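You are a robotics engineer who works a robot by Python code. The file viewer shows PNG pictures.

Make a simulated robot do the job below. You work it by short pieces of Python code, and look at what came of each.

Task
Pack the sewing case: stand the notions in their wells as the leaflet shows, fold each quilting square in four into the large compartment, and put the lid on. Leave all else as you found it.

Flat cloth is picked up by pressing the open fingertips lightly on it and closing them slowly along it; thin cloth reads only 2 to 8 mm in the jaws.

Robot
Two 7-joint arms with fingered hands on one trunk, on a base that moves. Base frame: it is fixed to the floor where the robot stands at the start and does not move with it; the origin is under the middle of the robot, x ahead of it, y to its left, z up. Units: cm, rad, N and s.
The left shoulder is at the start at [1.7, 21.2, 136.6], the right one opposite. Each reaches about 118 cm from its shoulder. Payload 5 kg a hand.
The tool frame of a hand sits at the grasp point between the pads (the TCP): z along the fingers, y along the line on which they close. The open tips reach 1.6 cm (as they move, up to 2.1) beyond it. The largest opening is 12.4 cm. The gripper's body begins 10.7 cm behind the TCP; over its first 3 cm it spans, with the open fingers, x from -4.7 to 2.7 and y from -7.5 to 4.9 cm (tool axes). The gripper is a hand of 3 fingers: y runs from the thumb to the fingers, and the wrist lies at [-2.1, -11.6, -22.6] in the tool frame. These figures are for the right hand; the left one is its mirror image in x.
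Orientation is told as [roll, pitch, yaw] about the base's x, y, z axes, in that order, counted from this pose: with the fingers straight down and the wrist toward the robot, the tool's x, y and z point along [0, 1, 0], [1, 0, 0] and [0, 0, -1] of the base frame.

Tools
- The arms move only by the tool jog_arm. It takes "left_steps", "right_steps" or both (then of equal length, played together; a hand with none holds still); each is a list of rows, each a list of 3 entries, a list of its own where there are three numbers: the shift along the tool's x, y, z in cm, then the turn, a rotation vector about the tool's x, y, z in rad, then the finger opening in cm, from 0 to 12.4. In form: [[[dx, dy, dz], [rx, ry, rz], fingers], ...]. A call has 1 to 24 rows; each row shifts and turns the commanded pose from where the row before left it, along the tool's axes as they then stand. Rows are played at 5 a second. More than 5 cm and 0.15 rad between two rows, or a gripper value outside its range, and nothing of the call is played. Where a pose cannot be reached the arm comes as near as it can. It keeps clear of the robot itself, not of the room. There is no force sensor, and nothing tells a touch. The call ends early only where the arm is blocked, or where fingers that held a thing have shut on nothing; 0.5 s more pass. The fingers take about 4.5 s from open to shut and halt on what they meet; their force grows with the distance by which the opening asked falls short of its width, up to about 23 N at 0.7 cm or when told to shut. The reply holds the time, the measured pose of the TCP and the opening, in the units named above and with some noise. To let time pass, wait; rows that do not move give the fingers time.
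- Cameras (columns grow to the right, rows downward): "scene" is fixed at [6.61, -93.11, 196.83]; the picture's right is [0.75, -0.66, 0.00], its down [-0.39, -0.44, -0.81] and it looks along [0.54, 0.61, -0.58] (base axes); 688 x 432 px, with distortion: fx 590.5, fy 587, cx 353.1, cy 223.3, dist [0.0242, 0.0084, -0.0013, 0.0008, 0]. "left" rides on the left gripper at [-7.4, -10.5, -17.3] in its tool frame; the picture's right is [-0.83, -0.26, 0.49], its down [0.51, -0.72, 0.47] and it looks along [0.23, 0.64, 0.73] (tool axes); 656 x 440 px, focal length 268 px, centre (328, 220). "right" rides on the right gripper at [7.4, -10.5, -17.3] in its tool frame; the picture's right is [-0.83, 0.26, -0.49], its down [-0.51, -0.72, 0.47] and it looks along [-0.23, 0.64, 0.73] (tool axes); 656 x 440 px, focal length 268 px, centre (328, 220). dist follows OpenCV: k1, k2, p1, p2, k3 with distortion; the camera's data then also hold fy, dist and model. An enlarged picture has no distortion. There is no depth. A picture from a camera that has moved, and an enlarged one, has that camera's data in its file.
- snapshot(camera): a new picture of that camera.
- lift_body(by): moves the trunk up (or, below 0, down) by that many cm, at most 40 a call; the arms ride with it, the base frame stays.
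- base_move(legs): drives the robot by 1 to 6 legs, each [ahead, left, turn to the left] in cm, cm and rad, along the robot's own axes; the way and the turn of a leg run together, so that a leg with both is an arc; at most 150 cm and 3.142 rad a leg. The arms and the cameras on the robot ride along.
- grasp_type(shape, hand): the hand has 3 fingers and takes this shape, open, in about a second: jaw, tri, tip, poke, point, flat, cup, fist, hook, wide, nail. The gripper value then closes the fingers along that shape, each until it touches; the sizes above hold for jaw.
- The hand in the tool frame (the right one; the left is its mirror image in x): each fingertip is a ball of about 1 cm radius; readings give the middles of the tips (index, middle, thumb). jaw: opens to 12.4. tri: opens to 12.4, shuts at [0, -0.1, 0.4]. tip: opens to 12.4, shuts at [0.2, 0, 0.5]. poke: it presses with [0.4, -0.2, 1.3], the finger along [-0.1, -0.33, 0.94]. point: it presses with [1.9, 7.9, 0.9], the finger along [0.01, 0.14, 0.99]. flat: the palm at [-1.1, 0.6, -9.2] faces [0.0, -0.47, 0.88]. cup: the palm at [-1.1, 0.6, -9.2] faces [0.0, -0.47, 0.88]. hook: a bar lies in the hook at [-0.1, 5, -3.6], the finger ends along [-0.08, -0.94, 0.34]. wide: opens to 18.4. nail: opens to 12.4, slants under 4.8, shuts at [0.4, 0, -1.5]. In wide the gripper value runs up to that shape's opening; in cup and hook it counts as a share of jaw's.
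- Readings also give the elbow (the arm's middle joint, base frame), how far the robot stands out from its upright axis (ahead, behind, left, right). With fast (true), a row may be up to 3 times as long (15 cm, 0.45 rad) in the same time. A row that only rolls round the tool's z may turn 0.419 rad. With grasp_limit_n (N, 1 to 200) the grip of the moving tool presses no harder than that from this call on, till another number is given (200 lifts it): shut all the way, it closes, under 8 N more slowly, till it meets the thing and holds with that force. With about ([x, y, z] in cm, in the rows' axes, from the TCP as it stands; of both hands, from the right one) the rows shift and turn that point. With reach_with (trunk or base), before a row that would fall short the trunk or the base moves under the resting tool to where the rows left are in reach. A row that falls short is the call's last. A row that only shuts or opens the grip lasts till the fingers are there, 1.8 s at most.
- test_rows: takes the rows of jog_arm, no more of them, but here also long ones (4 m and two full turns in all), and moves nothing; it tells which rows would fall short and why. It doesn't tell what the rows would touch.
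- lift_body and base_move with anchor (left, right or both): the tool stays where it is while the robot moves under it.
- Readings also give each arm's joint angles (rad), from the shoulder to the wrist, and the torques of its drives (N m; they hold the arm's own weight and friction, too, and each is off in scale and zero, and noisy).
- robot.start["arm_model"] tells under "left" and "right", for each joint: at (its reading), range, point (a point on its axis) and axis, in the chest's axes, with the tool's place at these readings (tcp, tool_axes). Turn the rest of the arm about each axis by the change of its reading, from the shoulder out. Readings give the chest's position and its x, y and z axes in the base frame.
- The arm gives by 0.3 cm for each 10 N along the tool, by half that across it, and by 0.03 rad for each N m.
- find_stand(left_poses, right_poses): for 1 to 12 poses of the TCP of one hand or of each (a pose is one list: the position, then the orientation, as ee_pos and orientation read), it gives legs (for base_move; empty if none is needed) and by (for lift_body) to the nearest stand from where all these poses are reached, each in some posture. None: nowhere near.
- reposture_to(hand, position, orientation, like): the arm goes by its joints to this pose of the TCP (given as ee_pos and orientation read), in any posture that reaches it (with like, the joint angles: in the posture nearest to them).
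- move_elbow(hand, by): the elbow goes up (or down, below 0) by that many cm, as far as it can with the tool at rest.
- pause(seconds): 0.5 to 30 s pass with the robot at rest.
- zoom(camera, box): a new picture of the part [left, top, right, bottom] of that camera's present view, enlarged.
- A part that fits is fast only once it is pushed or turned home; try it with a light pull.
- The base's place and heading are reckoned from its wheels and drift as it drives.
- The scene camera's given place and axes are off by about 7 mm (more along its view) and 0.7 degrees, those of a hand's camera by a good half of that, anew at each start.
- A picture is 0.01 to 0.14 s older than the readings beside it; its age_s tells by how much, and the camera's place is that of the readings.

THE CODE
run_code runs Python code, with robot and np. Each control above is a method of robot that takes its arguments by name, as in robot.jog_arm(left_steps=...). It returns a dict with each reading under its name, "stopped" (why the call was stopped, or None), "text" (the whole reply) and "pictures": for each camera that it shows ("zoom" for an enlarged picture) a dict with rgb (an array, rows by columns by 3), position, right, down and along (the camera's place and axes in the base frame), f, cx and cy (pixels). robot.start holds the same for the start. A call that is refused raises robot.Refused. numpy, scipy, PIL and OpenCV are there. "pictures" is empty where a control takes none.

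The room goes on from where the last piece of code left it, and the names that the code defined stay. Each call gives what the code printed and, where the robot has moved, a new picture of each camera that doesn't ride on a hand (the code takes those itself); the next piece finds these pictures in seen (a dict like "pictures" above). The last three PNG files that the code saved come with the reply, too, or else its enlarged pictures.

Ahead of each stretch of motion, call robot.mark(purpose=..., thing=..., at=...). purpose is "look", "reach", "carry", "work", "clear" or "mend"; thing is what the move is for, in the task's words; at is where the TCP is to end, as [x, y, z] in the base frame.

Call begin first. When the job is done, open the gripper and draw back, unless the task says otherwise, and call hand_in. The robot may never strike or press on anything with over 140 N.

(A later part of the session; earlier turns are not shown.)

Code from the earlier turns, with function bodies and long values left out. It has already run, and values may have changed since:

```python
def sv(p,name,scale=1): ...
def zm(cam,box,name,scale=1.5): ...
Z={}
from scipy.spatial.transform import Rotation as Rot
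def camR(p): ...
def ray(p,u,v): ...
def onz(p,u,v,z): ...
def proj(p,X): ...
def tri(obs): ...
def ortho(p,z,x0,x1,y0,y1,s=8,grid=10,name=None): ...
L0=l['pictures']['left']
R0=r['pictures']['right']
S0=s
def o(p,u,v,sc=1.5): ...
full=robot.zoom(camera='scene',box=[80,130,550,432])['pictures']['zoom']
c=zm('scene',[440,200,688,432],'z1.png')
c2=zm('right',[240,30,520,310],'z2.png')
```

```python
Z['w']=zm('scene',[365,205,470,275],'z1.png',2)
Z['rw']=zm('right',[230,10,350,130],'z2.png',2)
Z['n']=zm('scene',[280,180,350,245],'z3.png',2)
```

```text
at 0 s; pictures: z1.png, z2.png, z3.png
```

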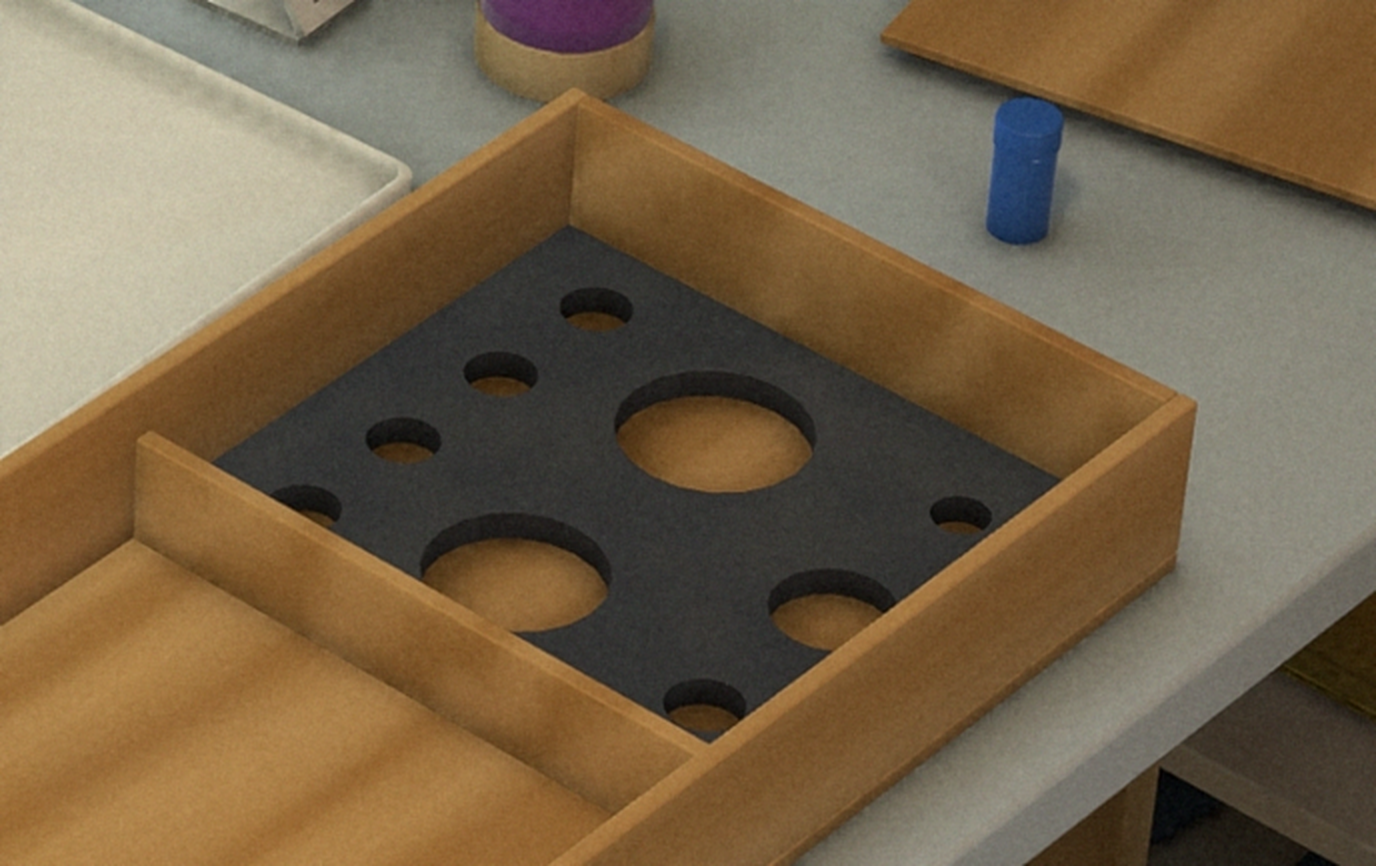

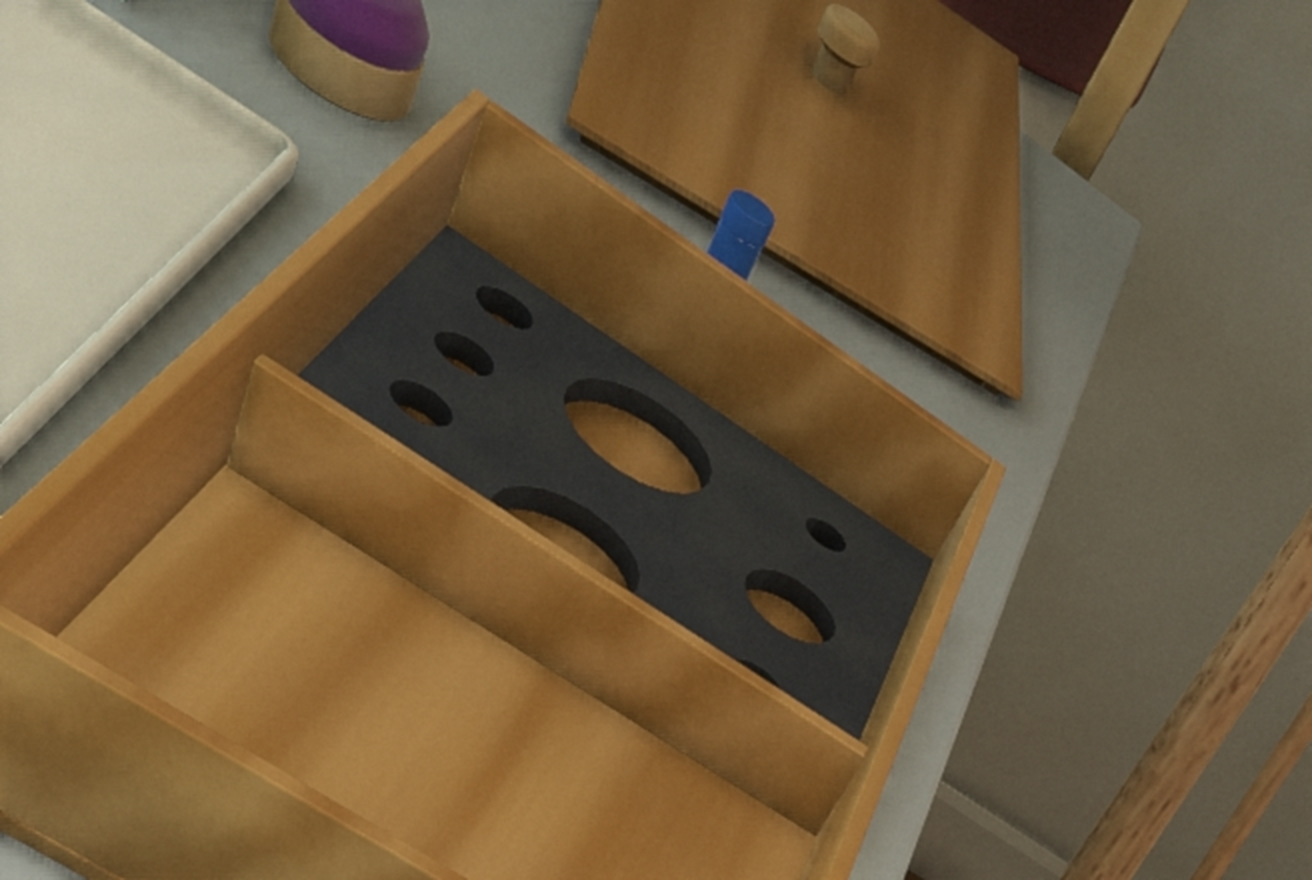

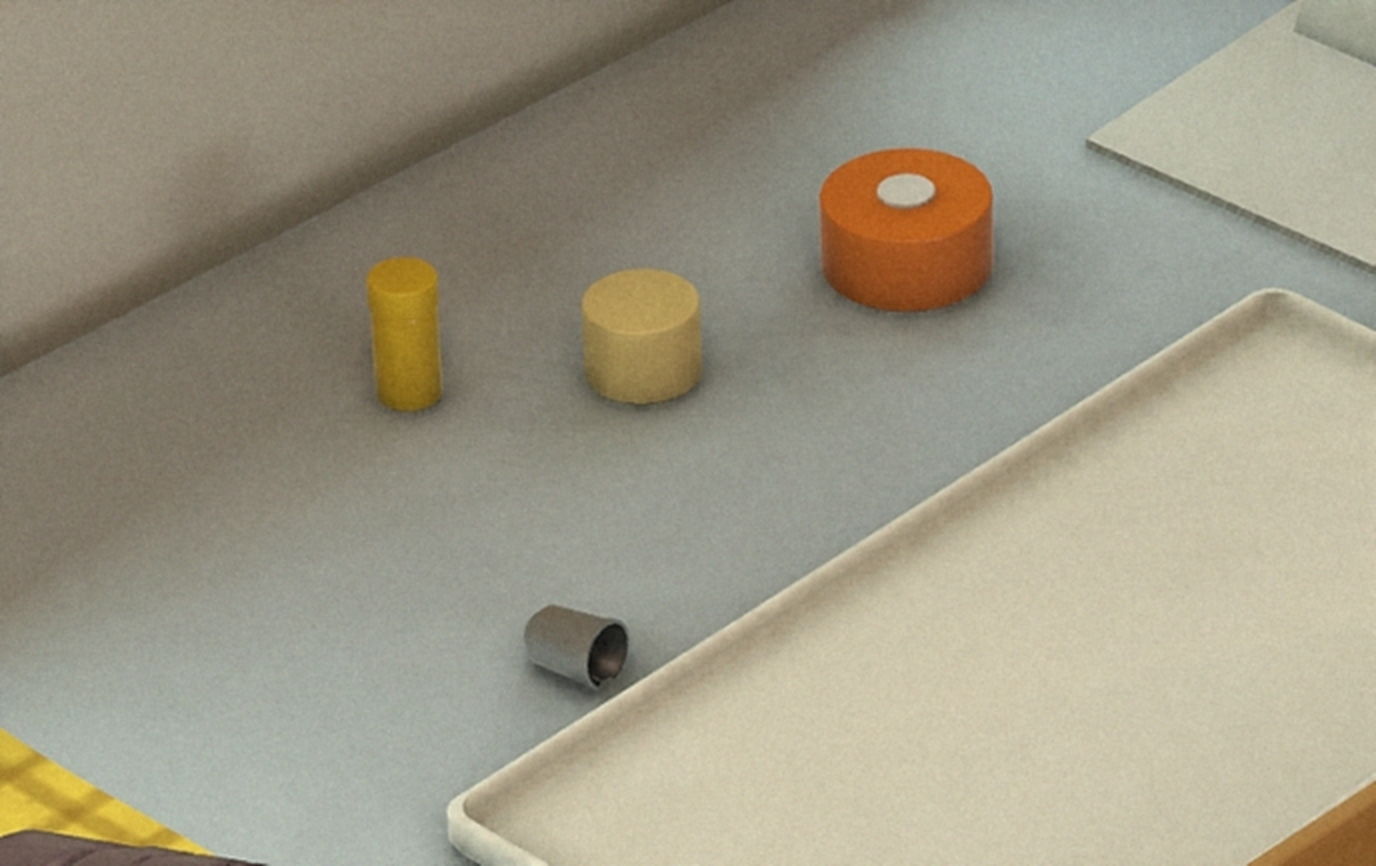

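```python
Z['ln']=zm('left',[265,0,445,135],'z1.png',2)
Z['rb']=zm('right',[150,80,320,200],'z2.png',2)
Z['sb']=zm('scene',[315,245,415,325],'z3.png',2)
```

```text
at 0 s; pictures: z1.png, z2.png, z3.png
```

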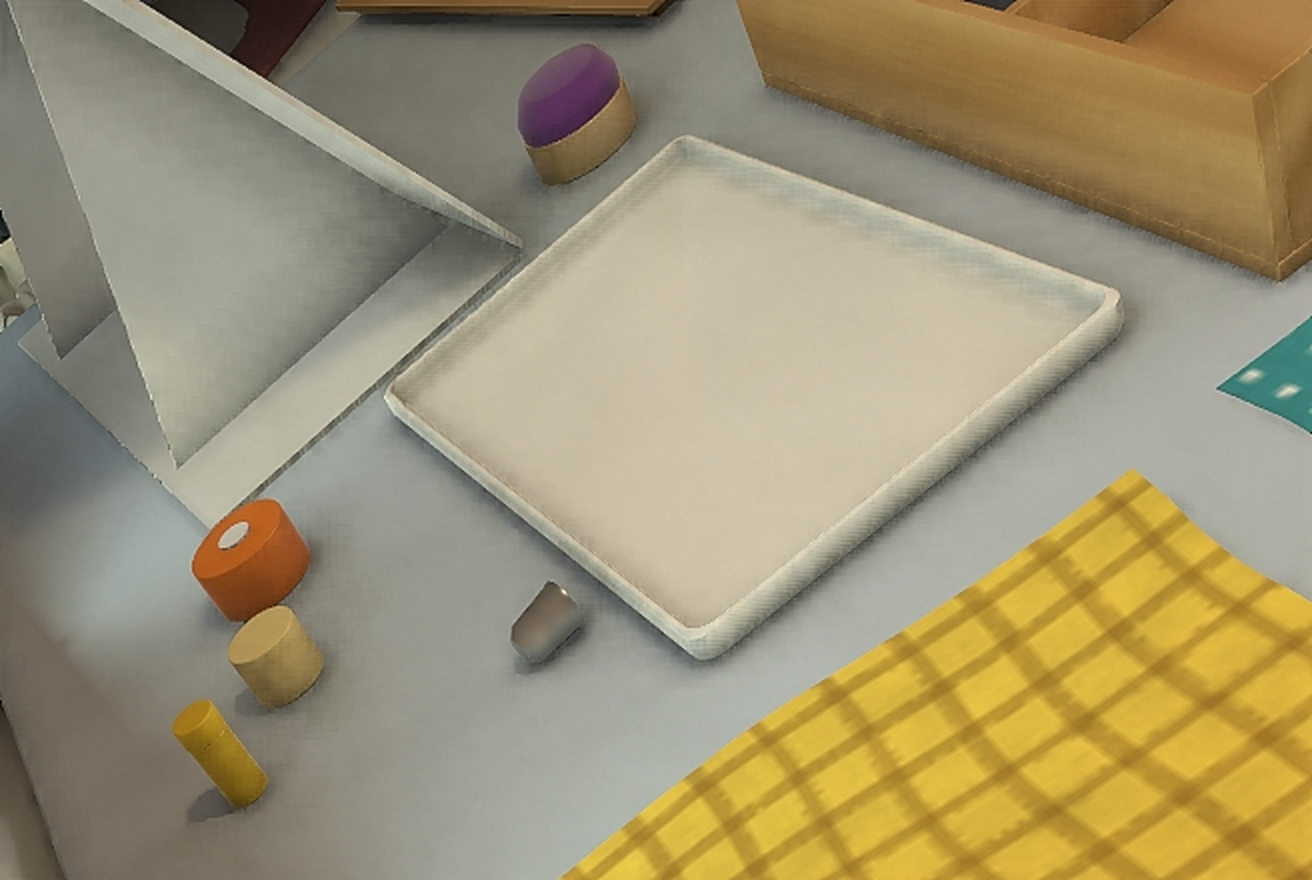

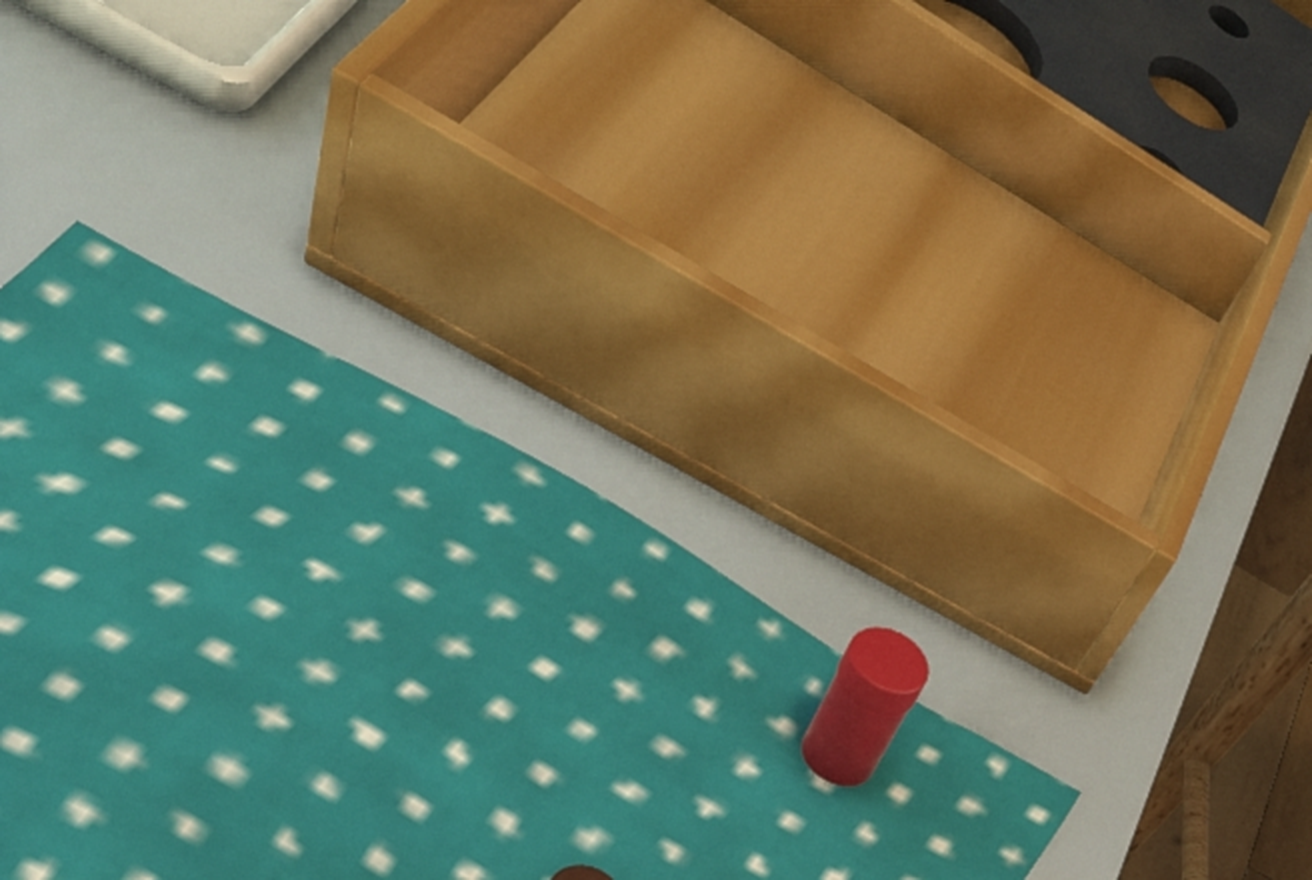

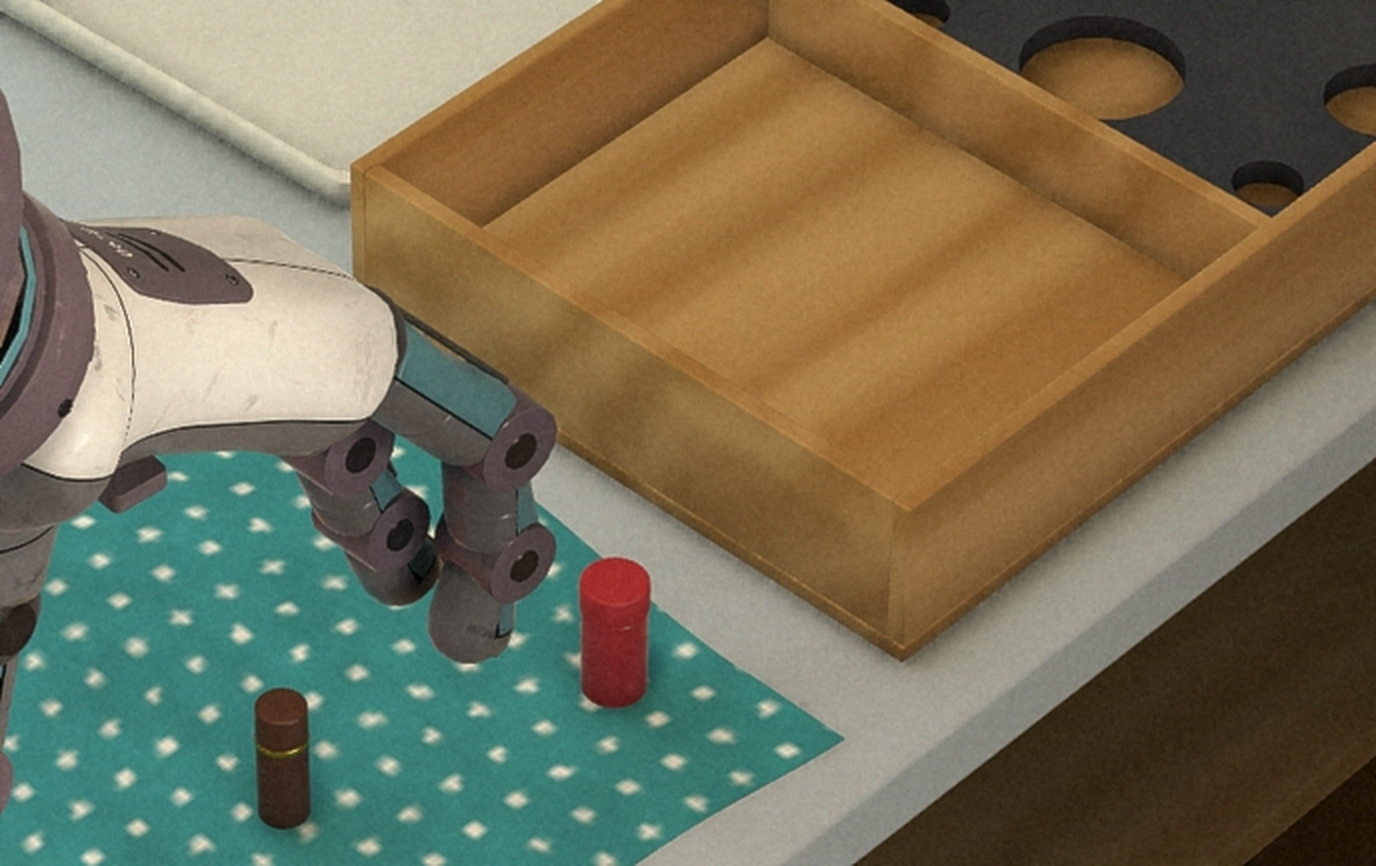

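```python
from scipy.optimize import least_squares
def corr(p,d):
    q=dict(p); R=Rot.from_rotvec(d[3:6]).as_matrix()@camR(p)
    q['position']=np.array(p['position'])+d[:3]; q['right'],q['down'],q['along']=R.T; return q
def O(cam,p,u,v,sc,sig=1.5): return (cam,p,(u+.5)/sc-.5,(v+.5)/sc-.5,sig)
P0=dict(zt=77,bx=94,by=-6,ba=.07,L=35,W=21,H=6,zf=1.3,fl=.4,t=.6,dx=17.5,dh=4.5,
        w_sy=17,w_bx=31,w_p=4,w_my=10,w_px=30,w_tx=22,w_fy=3,w_nx=31,w_wx=26,w_hx=21)
free={}
def B(P,a,b,h):
    c,s_=np.cos(P['ba']),np.sin(P['ba']); return np.array([P['bx']+c*a-s_*b,P['by']+s_*a+c*b,P['zt']+h])
model={
 'FLb':lambda P:B(P,0,0,0),'FLt':lambda P:B(P,0,0,P['H']),'BLb':lambda P:B(P,0,P['W'],0),'BLt':lambda P:B(P,0,P['W'],P['H']),
 'FRb':lambda P:B(P,P['L'],0,0),'FRt':lambda P:B(P,P['L'],0,P['H']),'BRt':lambda P:B(P,P['L'],P['W'],P['H']),'BRb':lambda P:B(P,P['L'],P['W'],0),
 'BRf':lambda P:B(P,P['L']-P['t'],P['W']-P['t'],P['zf']),
 'BRit':lambda P:B(P,P['L']-P['t'],P['W']-P['t'],P['H']),
 'Dt':lambda P:B(P,P['dx'],P['W']-P['t'],P['dh']),'Db':lambda P:B(P,P['dx'],P['W']-P['t'],P['fl']),
 'wb':lambda P:B(P,P['w_bx'],P['w_sy'],P['zf']),'wg':lambda P:B(P,P['w_bx']-P['w_p'],P['w_sy'],P['zf']),'wy':lambda P:B(P,P['w_bx']-2*P['w_p'],P['w_sy'],P['zf']),
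 'wr':lambda P:B(P,P['w_bx']-3*P['w_p'],P['w_sy'],P['zf']),
 'wp':lambda P:B(P,P['w_px'],P['w_my'],P['zf']),'wt':lambda P:B(P,P['w_tx'],P['w_my'],P['zf']),
 'wn':lambda P:B(P,P['w_nx'],P['w_fy'],P['zf']),'ww':lambda P:B(P,P['w_wx'],P['w_fy'],P['zf']),'wh':lambda P:B(P,P['w_hx'],P['w_fy'],P['zf'])}
w,rw,sb,rb,ln,n=Z['w'],Z['rw'],Z['sb'],Z['rb'],Z['ln'],Z['n']
obs=[('FLb',O('s',sb,902,661,2)),('FLt',O('s',sb,906,511,2)),('BLt',O('s',sb,351,163,2)),
('FRb',O('s',w,1175,571,2)),('FRt',O('s',w,1196,403,2)),('BRt',O('s',w,575,88,2)),('BRf',O('s',w,569,225,2)),('BRit',O('s',w,577,103,2)),
('Dt',O('s',w,139,438,2)),('Db',O('s',w,134,538,2)),
('wb',O('s',w,596,309.5,2)),('wg',O('s',w,500.5,373.5,2)),('wy',O('s',w,403.5,440.5,2)),('wp',O('s',w,716,431.5,2)),('wt',O('s',w,515.5,573,2)),
('wn',O('s',w,961,515,2)),('ww',O('s',w,833,610,2)),('wh',O('s',w,705,705,2)),
('FLb',O('r',rb,1089,693,2)),('FLt',O('r',rb,1173,562,2)),('BLt',O('r',rb,333,69,2)),('BLb',O('r',rb,304,260,2)),
('FRt',O('r',rw,1004,467,2)),('BRt',O('r',rw,477,90,2)),('BRf',O('r',rw,447,225,2)),('BRit',O('r',rw,487,105,2)),('Dt',O('r',rw,256,361,2)),('Db',O('r',rw,228,463,2)),
('wb',O('r',rw,504,307,2)),('wg',O('r',rw,464,354,2)),('wy',O('r',rw,421,403,2)),('wp',O('r',rw,638,435,2,2)),('wn',O('r',rw,826,535,2)),('ww',O('r',rw,790,606,2)),
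('BRb',O('l',ln,766,86,2)),('BLb',O('l',ln,1280,281,2)),('BLt',O('l',ln,1254,95,2)),
('tFR',O('s',sb,844,739,2)),('tFR',O('r',rb,1080,793,2)),('tBR',O('r',rb,78,221,2)),('tBR',O('l',ln,1216,389,2)),
('tFL',O('s',Z['e'],380,594,1.5)),('tFL',O('r',R0,356,477,1.5,1)),('rFR',O('s',Z['e'],335,639,1.5)),('rFR',O('r',R0,345,513,1.5,1)),
('kBR',O('s',Z['d'],360,147,1.5,1)),('kBR',O('l',L0,573,367,1.5,1)),('yBL',O('s',Z['d'],382,132,1.5,1)),('yBL',O('l',L0,557,349,1.5,1)),
('yBR',O('s',Z['b'],297,379,1.5)),('yBR',O('l',L0,485,222,1.5,1)),('tBL',O('l',L0,827,172,1.5,1)),('tBL',O('r',R0,16,342,1.5,1)),
('yFR',O('l',ln,1132,469,2)),('yFR',O('r',R0,193,151,1.5,1)),
('red_top',O('s',sb,615,581,2)),('red_top',O('r',rb,888,661,2)),
('ndl_top',O('s',sb,281,706,2)),('ndl_top',O('r',c2,126,405,1.5)),
('yel_top',O('s',n,403,277,2)),('yel_top',O('l',ln,194,717,2)),
('wax_top',O('s',n,641,301,2)),('wax_top',O('l',ln,260,636,2)),
('tape_btn',O('s',n,906,188,2)),('tape_btn',O('l',ln,232,535,2)),
('blu_top',O('s',w,1029,117,2)),('blu_top',O('r',rw,752,208,2)),
('lidBL',O('s',w,881,36,2)),('lidBL',O('r',rw,569,117,2)),
('lidFL',O('s',Z['c'],541,548,1.5)),('lidFL',O('r',rw,1020,391,2)),
('lidFR',O('s',Z['c'],796,216,1.5)),('lidFR',O('r',rw,1018,56,2)),
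('knob',O('s',Z['c'],488,272,1.5)),('knob',O('r',rw,852,30,2)),
('chair1',O('s',c,580,25,1.5)),('chair1',O('r',c2,543,58,1.5)),('chair2',O('s',c,923,120,1.5)),('chair2',O('r',c2,712,175,1.5)),
('grn_top',O('s',Z['b'],70,356,1.5)),('grn_top',O('l',L0,458,270,1.5,1.5)),
]
names=sorted({k for k,_ in obs if k not in model})
F0={k:tri([(o_[1],o_[2],o_[3]) for kk,o_ in obs if kk==k])[0] for k in names}
keys=list(P0)
def unpack(x):
    P=dict(zip(keys,x[:len(keys)])); i=len(keys)
    C={'s':x[i:i+6],'r':x[i+6:i+12],'l':x[i+12:i+18]}; i+=18
    F={k:x[i+3*j:i+3*j+3] for j,k in enumerate(names)}; return P,C,F
def res(x):
    P,C,F=unpack(x); r_=[]
    for k,(cam,p,u,v,sg) in obs:
        X=model[k](P) if k in model else F[k]
        r_+=list((proj(corr(p,C[cam]),X)[0]-[u,v])/sg*1.5)
    r_+=list(C['s'][:3]/.6)+list(C['s'][3:]/.009)
    for cc in 'rl': r_+=list(C[cc][:3]/.35)+list(C[cc][3:]/.007)
    for k in ['tFR','tBR','tFL','rFR','kBR','yBL','yBR','tBL','yFR']: r_.append((F[k][2]-P['zt']-.15)/.15)
    return np.array(r_)
x0=np.concatenate([list(P0.values()),np.zeros(18)]+[F0[k] for k in names])
sol=least_squares(res,x0,loss='soft_l1')
P,C,F=unpack(sol.x)
print({k:round(float(v),3) for k,v in P.items()})
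for k in C: print(k,C[k][:3],np.degrees(C[k][3:]))
for k in F: print(k,F[k],round(F[k][2]-P['zt'],2))
rr=res(sol.x); print(np.sqrt(np.mean(rr**2)),[(obs[i//2][0],obs[i//2][1][0],round(rr[i],1)) for i in range(2*len(obs)) if abs(rr[i])>1.5])
for k in model: print(k,model[k](P))
```

```text
{'zt': 75.755, 'bx': 96.61, 'by': -6.539, 'ba': 0.082, 'L': 35.774, 'W': 20.89, 'H': 5.501, 'zf': 1.385, 'fl': 0.596, 't': 0.564, 'dx': 17.187, 'dh': 3.894, 'w_sy': 17.278, 'w_bx': 32.652, 'w_p': 4.077, 'w_my': 11.46, 'w_px': 30.592, 'w_tx': 22.174, 'w_fy': 4.486, 'w_nx': 32.208, 'w_wx': 26.692, 'w_hx': 21.346}
s [ 0.01 -0.46 -0.83] [-0.29  0.18 -0.19]
r [ 0.21  0.12 -0.05] [-0.14 -0.46 -0.61]
l [-0.21  0.01  0.27] [-0.06  0.2   0.11]
blu_top [140.96   9.51  79.44] 3.69
chair1 [158.57 -17.33  87.4 ] 11.65
chair2 [170.75 -52.08  87.27] 11.52
grn_top [79.6  51.39 79.8 ] 4.04
kBR [62.1  44.61 75.88] 0.12
knob [164.41  12.6   78.91] 3.15
lidBL [144.22  17.68  76.54] 0.78
lidFL [150.13  -2.24  76.53] 0.77
lidFR [184.54   7.45  76.5 ] 0.75
ndl_top [80.58  0.21 79.59] 3.84
rFR [65.41 -9.73 75.8 ] 0.04
red_top [90.12 -2.13 79.66] 3.9
tBL [67.03 16.42 75.78] 0.02
tBR [92.22 17.95 75.71] -0.04
tFL [68.22 -9.18 75.86] 0.11
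tFR [93.35 -7.68 75.86] 0.1
tape_btn [121.11  46.73  78.32] 2.57
wax_top [112.37  47.45  78.09] 2.33
yBL [64.89 45.23 75.86] 0.1
yBR [89.83 46.52 75.95] 0.2
yFR [90.83 21.4  75.97] 0.21
yel_top [106.93  50.74  79.62] 3.86
0.49823712230633216 [('FLb', 'r', np.float64(-2.7)), ('chair2', 'r', np.float64(-1.6))]
FLb [96.61 -6.54 75.76]
FLt [96.61 -6.54 81.26]
BLb [94.89 14.28 75.76]
BLt [94.89 14.28 81.26]
FRb [132.26  -3.6   75.76]
FRt [132.26  -3.6   81.26]
BRt [130.55  17.22  81.26]
BRb [130.55  17.22  75.76]
BRf [130.03  16.61  77.14]
BRit [130.03  16.61  81.26]
Dt [112.07  15.13  79.65]
Db [112.07  15.13  76.35]
wb [127.73  13.36  77.14]
wg [123.67  13.03  77.14]
wy [119.6   12.69  77.14]
wr [115.54  12.36  77.14]
wp [126.16   7.4   77.14]
wt [117.77   6.71  77.14]
wn [128.34   0.58  77.14]
ww [122.84   0.13  77.14]
wh [117.51  -0.31  77.14]
at 0 s; pictures: none, as the robot has not moved
```

```python
from scipy.spatial.transform import Slerp
RREF=np.array([[0,1,0],[1,0,0],[0,0,-1.]]).T
def o2R(o_): return Rot.from_euler('xyz',o_).as_matrix()@RREF
def R2o(R): return Rot.from_matrix(R@RREF.T).as_euler('xyz')
def rx(a): return Rot.from_rotvec([a,0,0]).as_matrix()
def ry(a): return Rot.from_rotvec([0,a,0]).as_matrix()
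def rz(a): return Rot.from_rotvec([0,0,a]).as_matrix()
def HR(yaw,pitch=0,roll=0):
    # yaw about vertical; pitch>0: fingers point forward (hand leans back); roll>0: hand leans to tool -x (right)
    return rz(yaw)@ry(-pitch)@rx(roll)@RREF
AM=robot.start['arm_model']
def fk(side,q,full=False):
    m=AM[side]; R=np.eye(3); t=np.zeros(3); pts=[];axs=[]
    for i in range(7):
        p=R@np.array(m['point'][i])+t; a=R@np.array(m['axis'][i]); a/=np.linalg.norm(a); pts.append(p);axs.append(a)
        Q=Rot.from_rotvec(a*(q[i]-m['at'][i])).as_matrix(); R=Q@R; t=Q@(t-p)+p
    T=np.array(m['tool_axes']).T; U,_,Vt=np.linalg.svd(T); T=U@Vt
    tp=R@np.array(m['tcp'])+t; TR=R@T
    return (tp,TR,np.array(pts),np.array(axs)) if full else (tp,TR)
def ik(side,chest,p,R,q0=None,wq=.3):
    cp,cR=chest; pl=cR.T@(np.array(p)-cp); Rl=cR.T@R; m=AM[side]; lo,hi=np.array(m['range']).T
    q0=np.array(m['at']) if q0 is None else np.array(q0)
    def f(q):
        a,b=fk(side,q); return np.concatenate([a-pl,30*Rot.from_matrix(b@Rl.T).as_rotvec(),wq*(q-q0)*.3])
    s_=least_squares(f,np.clip(q0,lo+.06,hi-.06),bounds=(lo+.05,hi-.05),max_nfev=60)
    e=f(s_.x); _,_,pts,_=fk(side,s_.x,True)
    return s_.x,round(float(np.linalg.norm(e[:6])),2),cR@pts[3]+cp
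def chest_at(x,y,h,z=136.96,pit=.18,fw=0): return (np.array([x+fw*np.cos(h),y+fw*np.sin(h),z]),rz(h)@ry(pit))
T={'grn':([79.6,51.4,79.6],1.7),'yel':([107,50.7,79.6],1.55),'tape':([121,46.7,78],1.4),'red':([90,-2,79.6],1.9),'ndl':([80.6,0,79.6],2.1),'blu':([141,9.5,79.6],1.2),
'wb':([127.7,13.4,80.5],1.65),'wh':([117.5,-.3,78.5],1.65),'knob':([164.4,12.6,79],.9),'knob2':([164.4,12.6,79],1.85),'comp':([104,4,79],1.65)}
for st in [(79,-44,1.653,136.96),(79,-44,1.653,128)]:
    ch=chest_at(*st); print(st)
    for k,(p,yw) in T.items():
        q,e,el=ik('right',ch,p,HR(yw)); print(k,e,q,el)
```

```text
(79, -44, 1.653, 136.96)
grn 0.0 [ 1.04  0.   -0.36  0.68  0.13 -0.88  0.23] [ 95.52  -1.95 108.12]
yel 0.0 [ 0.94  0.28 -0.21  0.84  0.3  -0.93  0.08] [109.71  -5.09 105.51]
tape 0.0 [ 0.84  0.41 -0.13  0.89  0.33 -0.92  0.12] [116.25  -8.96 104.14]
red 0.0 [-0.11  0.47 -0.34  2.29  0.13 -1.21  0.33] [121.18 -47.68  94.23]
ndl 0.0 [ 0.08  0.42 -0.53  2.21  0.16 -1.25  0.25] [117.88 -40.32  92.11]
blu 0.0 [ 0.    0.46  0.56  1.75  0.47 -1.17  0.05] [123.14 -42.84  94.69]
wb 0.0 [ 0.04  0.49  0.37  1.82  0.66 -1.19 -0.2 ] [123.85 -41.    95.01]
wh 0.0 [-0.29  0.39  0.33  2.15  0.52 -1.11 -0.05] [120.41 -55.7   96.04]
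knob 0.0 [ 0.22  0.71  0.58  1.17  0.5  -0.99  0.08] [132.08 -33.08 101.73]
knob2 0.0 [ 0.5   0.81  0.64  0.71  0.99 -1.27 -1.27] [135.   -24.87 107.71]
comp 0.0 [-0.14  0.42 -0.01  2.19  0.24 -1.19  0.27] [120.13 -49.02  93.96]
(79, -44, 1.653, 128)
grn 0.0 [ 1.04  0.03 -0.35  0.89  0.15 -1.09  0.24] [96.93 -1.83 99.14]
yel 0.0 [ 0.95  0.31 -0.19  1.02  0.3  -1.12  0.11] [111.03  -4.9   97.22]
tape 0.0 [ 0.85  0.44 -0.1   1.08  0.33 -1.11  0.14] [117.62  -8.99  95.88]
red 0.0 [-0.02  0.48 -0.31  2.45  0.2  -1.44  0.35] [121.6  -43.9   84.99]
ndl 0.0 [ 0.16  0.4  -0.5   2.35  0.21 -1.47  0.26] [116.71 -36.88  82.82]
blu 0.0 [ 0.07  0.46  0.64  1.88  0.47 -1.38  0.02] [123.17 -40.11  85.67]
wb 0.0 [ 0.11  0.49  0.45  1.94  0.66 -1.4  -0.19] [123.59 -38.22  85.96]
wh 0.0 [-0.22  0.34  0.45  2.3   0.57 -1.36 -0.08] [118.52 -53.03  85.28]
knob 0.0 [ 0.26  0.71  0.68  1.32  0.46 -1.19  0.05] [132.2  -32.15  93.08]
knob2 0.0 [ 0.46  0.83  0.7   0.92  0.95 -1.42 -1.13] [135.62 -26.2   98.84]
comp 0.0 [-0.07  0.4   0.06  2.34  0.3  -1.42  0.24] [119.38 -46.22  84.18]
at 0 s; pictures: none, as the robot has not moved
```

```python
robot.mark(purpose='reach',thing='green spool',at=[83,24,96])
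r_=robot.base_move(legs=[[0,-10,0],[0,-62.8,1.653]])
print(r_['text'])
```

```text
t: 7.1
left_ee_pos: [-11.08, -0.47, 92.56]
left_orientation: [-0.007, -0.005, 1.651]
left_opening: 12.35
left_shape: jaw
left_fingertips: [[-0.97, 7.04, 0.38], [1.65, 7.11, 0.54], [-0.02, -7.22, 0.25]]
left_joint angles: [0.229, 0.248, 0.531, 2.07, 0.487, -1.618, -0.319]
left_joint torques: [12.74, 20.09, 4.23, 11.77, 0.57, 0.75, 0.06]
left_elbow: [5.78, -44.6, 90.91]
right_ee_pos: [46.81, 20.33, 95.97]
right_orientation: [0.002, 0.002, 1.663]
right_opening: 12.38
right_shape: jaw
right_fingertips: [[0.91, 7.13, 0.34], [-1.63, 7.2, 0.48], [0.0, -7.21, 0.21]]
right_joint angles: [0.579, 0.209, -0.332, 1.927, 0.119, -1.625, 0.375]
right_joint torques: [27.05, 0.22, 6.87, 17.6, 0.05, 1.44, 0.58]
right_elbow: [68.9, -23.08, 94.6]
trunk travel left (down, up): [-54.9, 1.5]
robot x, y, heading: [40.86, -48.76, 1.66]
stands out: [78.0, 26.0, 55.0, 38.0]
chest position: [41.02, -48.98, 136.98]
chest axes: [[-0.0835, 0.9804, -0.1787], [-0.9964, -0.0848, 0.0003], [-0.0148, 0.1781, 0.9839]]
cut short: leg 2
at 7 s; pictures: scene
```

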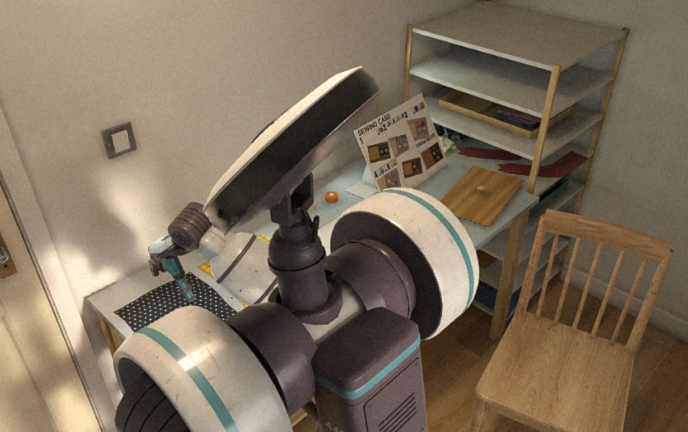

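```python
print(r_['stopped'], [k for k in r_])
def snap(cam): return robot.snapshot(camera=cam)['pictures'][cam]
L1=snap('left');R1=snap('right'); sv(L1,'l.png',1.5); sv(R1,'r.png',1.5)
ortho(R1,75.8,0,110,-30,70,s=8,name='z1.png');
```

```text
None ['stopped', 'text', 't', 'left_ee_pos', 'left_orientation', 'left_opening', 'left_shape', 'left_fingertips', 'left_joint angles', 'left_joint torques', 'left_elbow', 'right_ee_pos', 'right_orientation', 'right_opening', 'right_shape', 'right_fingertips', 'right_joint angles', 'right_joint torques', 'right_elbow', 'trunk travel left (down, up)', 'robot x, y, heading', 'stands out', 'chest position', 'chest axes', 'cut short', 'pictures']
at 7 s; pictures: l.png, r.png, z1.png
```

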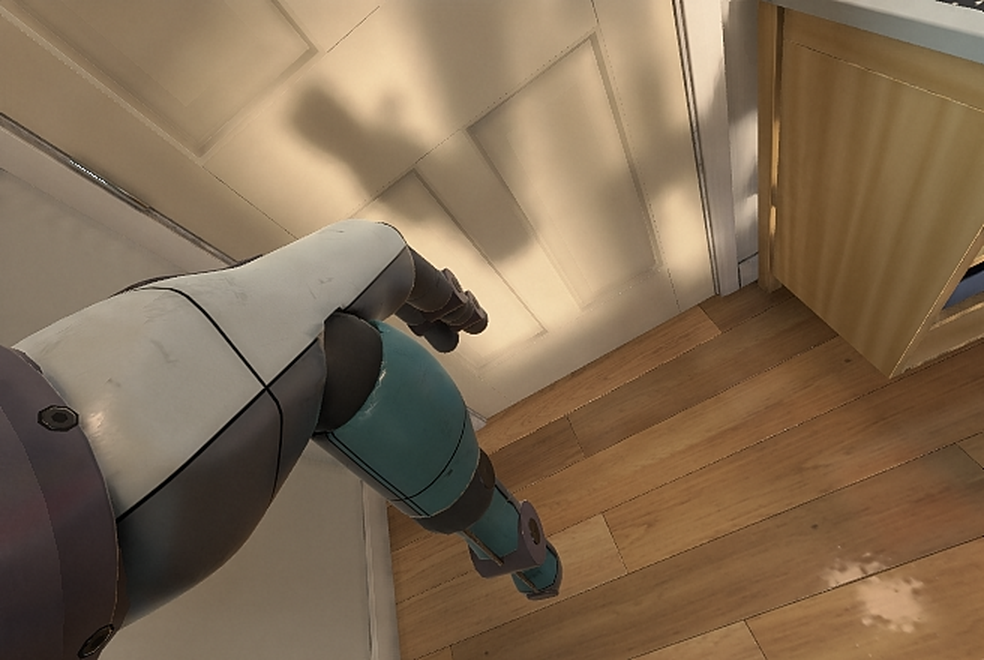

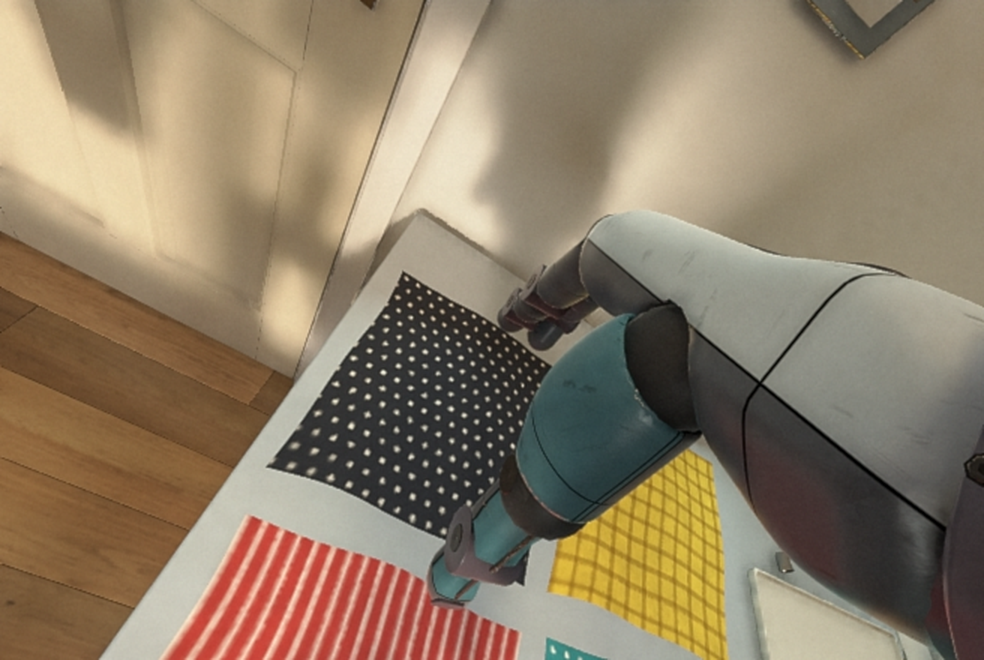

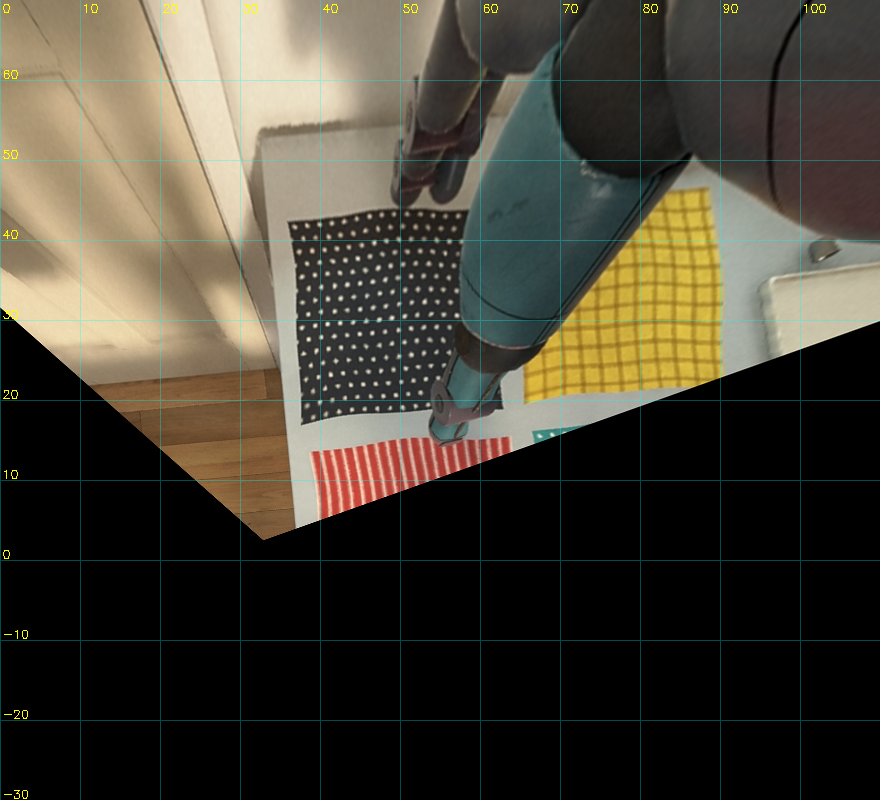

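```python
r_=robot.base_move(legs=[[1.6,-36.4,0]])
print(r_['text'])
L2=snap('left');R2=snap('right'); sv(L2,'l.png',1.5); sv(R2,'r.png',1.5)
```

```text
t: 11.1
left_ee_pos: [25.7, 3.77, 92.53]
left_orientation: [-0.007, -0.004, 1.653]
left_opening: 12.35
left_shape: jaw
left_fingertips: [[-0.97, 7.04, 0.38], [1.65, 7.11, 0.54], [-0.02, -7.22, 0.25]]
left_joint angles: [0.229, 0.248, 0.531, 2.07, 0.487, -1.618, -0.319]
left_joint torques: [12.73, 19.09, 4.84, 11.8, 0.79, 0.83, 0.01]
left_elbow: [42.8, -40.41, 90.9]
right_ee_pos: [83.48, 24.73, 95.95]
right_orientation: [0.002, 0.002, 1.667]
right_opening: 12.38
right_shape: jaw
right_fingertips: [[0.91, 7.13, 0.34], [-1.63, 7.2, 0.48], [0.0, -7.21, 0.21]]
right_joint angles: [0.579, 0.209, -0.332, 1.927, 0.119, -1.625, 0.375]
right_joint torques: [27.44, 1.25, 7.04, 17.45, -0.31, 1.14, 0.5]
right_elbow: [105.8, -18.7, 94.6]
trunk travel left (down, up): [-54.9, 1.5]
robot x, y, heading: [77.87, -44.79, 1.665]
stands out: [78.0, 26.0, 55.0, 38.0]
chest position: [77.88, -44.63, 136.96]
chest axes: [[-0.0858, 0.9801, -0.1789], [-0.9962, -0.0873, -0.0005], [-0.0161, 0.1782, 0.9839]]
at 11 s; pictures: scene, l.png, r.png
```

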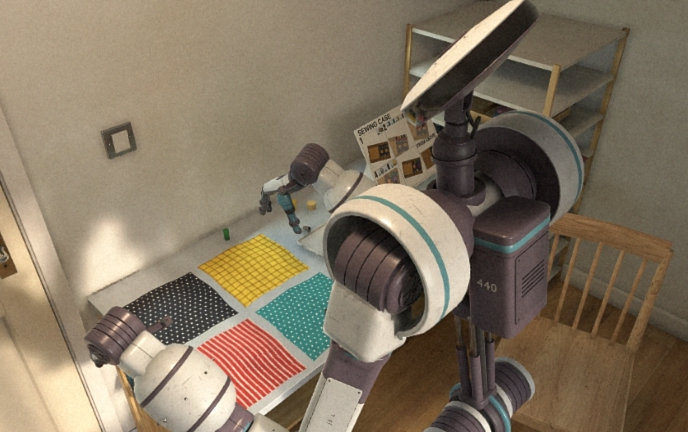

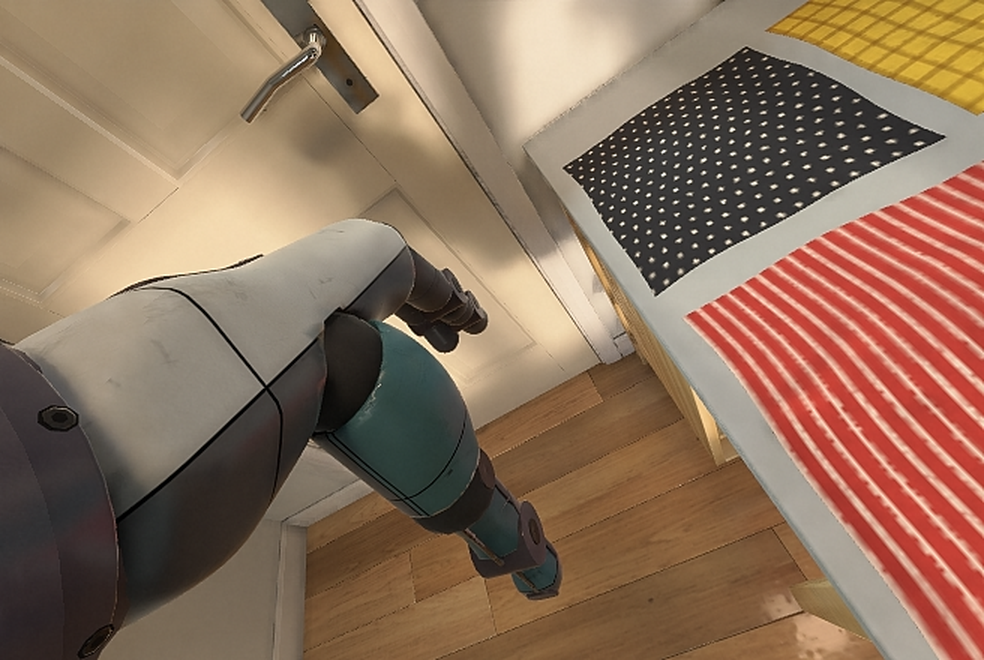

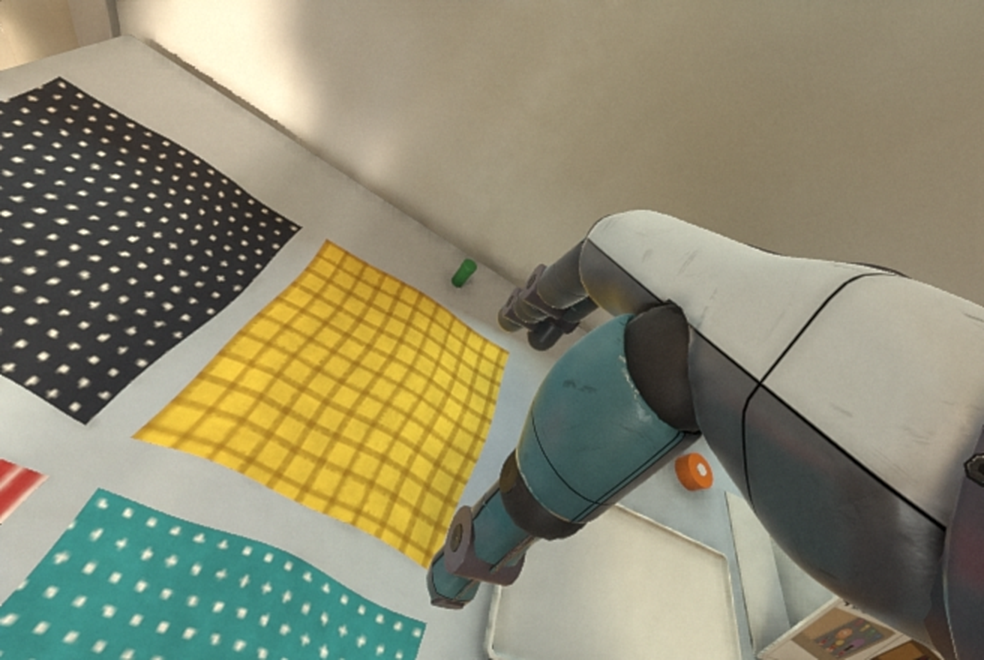

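```python
import time
def readings(n=6):
    out=[robot.snapshot(camera='scene') for _ in range(n)]
    return out
t_=robot.snapshot(camera='right'); print([k for k in t_], t_['text'])
CMD={}
def sync(side,r):
    CMD[side]=[np.array(r[side+'_ee_pos'],float),o2R(r[side+'_orientation']),float(r[side+'_opening'])]
sync('left',r_);sync('right',r_); CMD['left'][2]=CMD['right'][2]=12.4
LAST=r_
def path(side,wps,blend=2.5):
    # dense path through waypoints (pos,R,opening); corners rounded
    P_=[CMD[side][0]];R_=[CMD[side][1]];G_=[CMD[side][2]]
    for p,R,g in wps:
        P_.append(P_[-1] if p is None else np.array(p,float));R_.append(R_[-1] if R is None else R);G_.append(G_[-1] if g is None else g)
    return np.array(P_),R_,np.array(G_)
def seglen(P_,R_,v,w):
    return np.array([max(np.linalg.norm(P_[i+1]-P_[i])/v[i],Rot.from_matrix(R_[i].T@R_[i+1]).magnitude()/w,1e-3) for i in range(len(P_)-1)])
def sample(P_,R_,G_,S,ss):
    sl=Slerp(S,Rot.from_matrix(np.array(R_)))
    ss=np.clip(ss,0,S[-1])
    return np.stack([np.interp(ss,S,P_[:,i]) for i in range(3)],1),sl(ss).as_matrix(),np.interp(ss,S,G_)
def rows_from(side,Ps,Rs,Gs):
    p,R,_=CMD[side]; rows=[]
    for p2,R2_,g in zip(Ps,Rs,Gs):
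        rows.append([[float(x) for x in R.T@(p2-p)],[float(x) for x in Rot.from_matrix(R.T@R2_).as_rotvec()],float(np.clip(g,0,12.4))]); p,R=p2,R2_
    return rows
def plan(W,v=4.5,w=.135,n=None,hold=0):
    # W: {side: waypoints}; equal waypoint counts; v: cm per row (scalar or per segment)
    D={s_:path(s_,W[s_]) for s_ in W}; m=len(next(iter(W.values())))
    vv=np.ones(m)*v
    Ls=np.max([seglen(D[s_][0],D[s_][1],vv,w) for s_ in W],axis=0); S=np.concatenate([[0],np.cumsum(Ls)])
    tot=S[-1]
    if tot>2.5:
        N=max(int(np.ceil(tot+1.0)),n or 0); st=np.ones(N); st[0]=.55; st[-1]=.45
    else:
        N=max(int(np.ceil(tot-1e-6)),n or 1); st=np.ones(N)
    ss=np.cumsum(st)/st.sum()*tot
    ss=np.concatenate([ss,[tot]*hold])
    return {s_:sample(*D[s_],S,ss) for s_ in W}
def play(PL,test=False,verbose=True,**kw):
    global LAST
    N=len(next(iter(PL.values()))[0]); i=0; nch=int(np.ceil(N/24)); step=int(np.ceil(N/nch))
    while i<N:
        j=min(N,i+step)
        args={s_+'_steps':rows_from(s_,*[a[i:j] for a in PL[s_]]) for s_ in PL}
        if test:
            print(robot.test_rows(**args)['text']); 
            if j<N: print('(only first part tested)')
            return
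        r=robot.jog_arm(**args,**kw); LAST=r
        bad=r['stopped'] is not None or any(k in r for k in ('cut short','fell short'))
        for s_ in PL:
            CMD[s_]=[PL[s_][0][j-1].copy(),PL[s_][1][j-1].copy(),float(PL[s_][2][j-1])]
            e=np.array(r[s_+'_ee_pos'])-CMD[s_][0]; ea=Rot.from_matrix(o2R(r[s_+'_orientation'])@CMD[s_][1].T).as_rotvec()
            if verbose and (j==N or bad): print(s_,'t',r['t'],'pos',r[s_+'_ee_pos'],'err',e,'rot err',np.round(ea,3).tolist(),'open',r[s_+'_opening'],'elbow',r[s_+'_elbow'],'chest z',r['chest position'][2])
            if np.linalg.norm(e)>1.5: bad=True
        extra=[k for k in r if k not in robot.start]
        if extra: print({k:r[k] for k in extra})
        if bad:
            print('STOPPED',r['stopped']); print(r['text']); raise RuntimeError('motion fell short')
        i=j
    return r
def go(side,wps,v=4.5,w=.135,n=None,hold=0,test=False,**kw): return play(plan({side:wps},v,w,n,hold),test=test,**kw)
YW=1.653
wp=[([80.2,46,87],HR(YW),4.0)]
go('right',wp,test=True)
robot.mark(purpose='reach',thing='green spool',at=[79.6,51.4,79.6])
go('right',wp,n=9,hold=2)
print(LAST['right_fingertips'])
R3=snap('right'); sv(R3,'r.png',2)
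Z['g']=zm('scene',[195,150,300,255],'z1.png',2)
```

```text
['stopped', 'text', 'taken', 'pictures'] taken
every row is in reach
right fingertips at the last pose, as now bent (base frame): [[78.8, 53.0, 86.6], [81.3, 53.3, 86.5], [80.9, 38.8, 86.8]]
right t 13.6 pos [80.35, 46.01, 86.97] err [ 0.15  0.01 -0.03] rot err [0.002, 0.0, 0.003] open 3.88 elbow [102.3, -5.2, 104.7] chest z 136.97
{"right joints allow a turn about the tool's z of": [1.396, -1.396]}
[[0.79, 2.92, 0.46], [-1.55, 2.99, 0.46], [0.03, -2.78, 0.39]]
at 14 s; pictures: scene, r.png, z1.png
```

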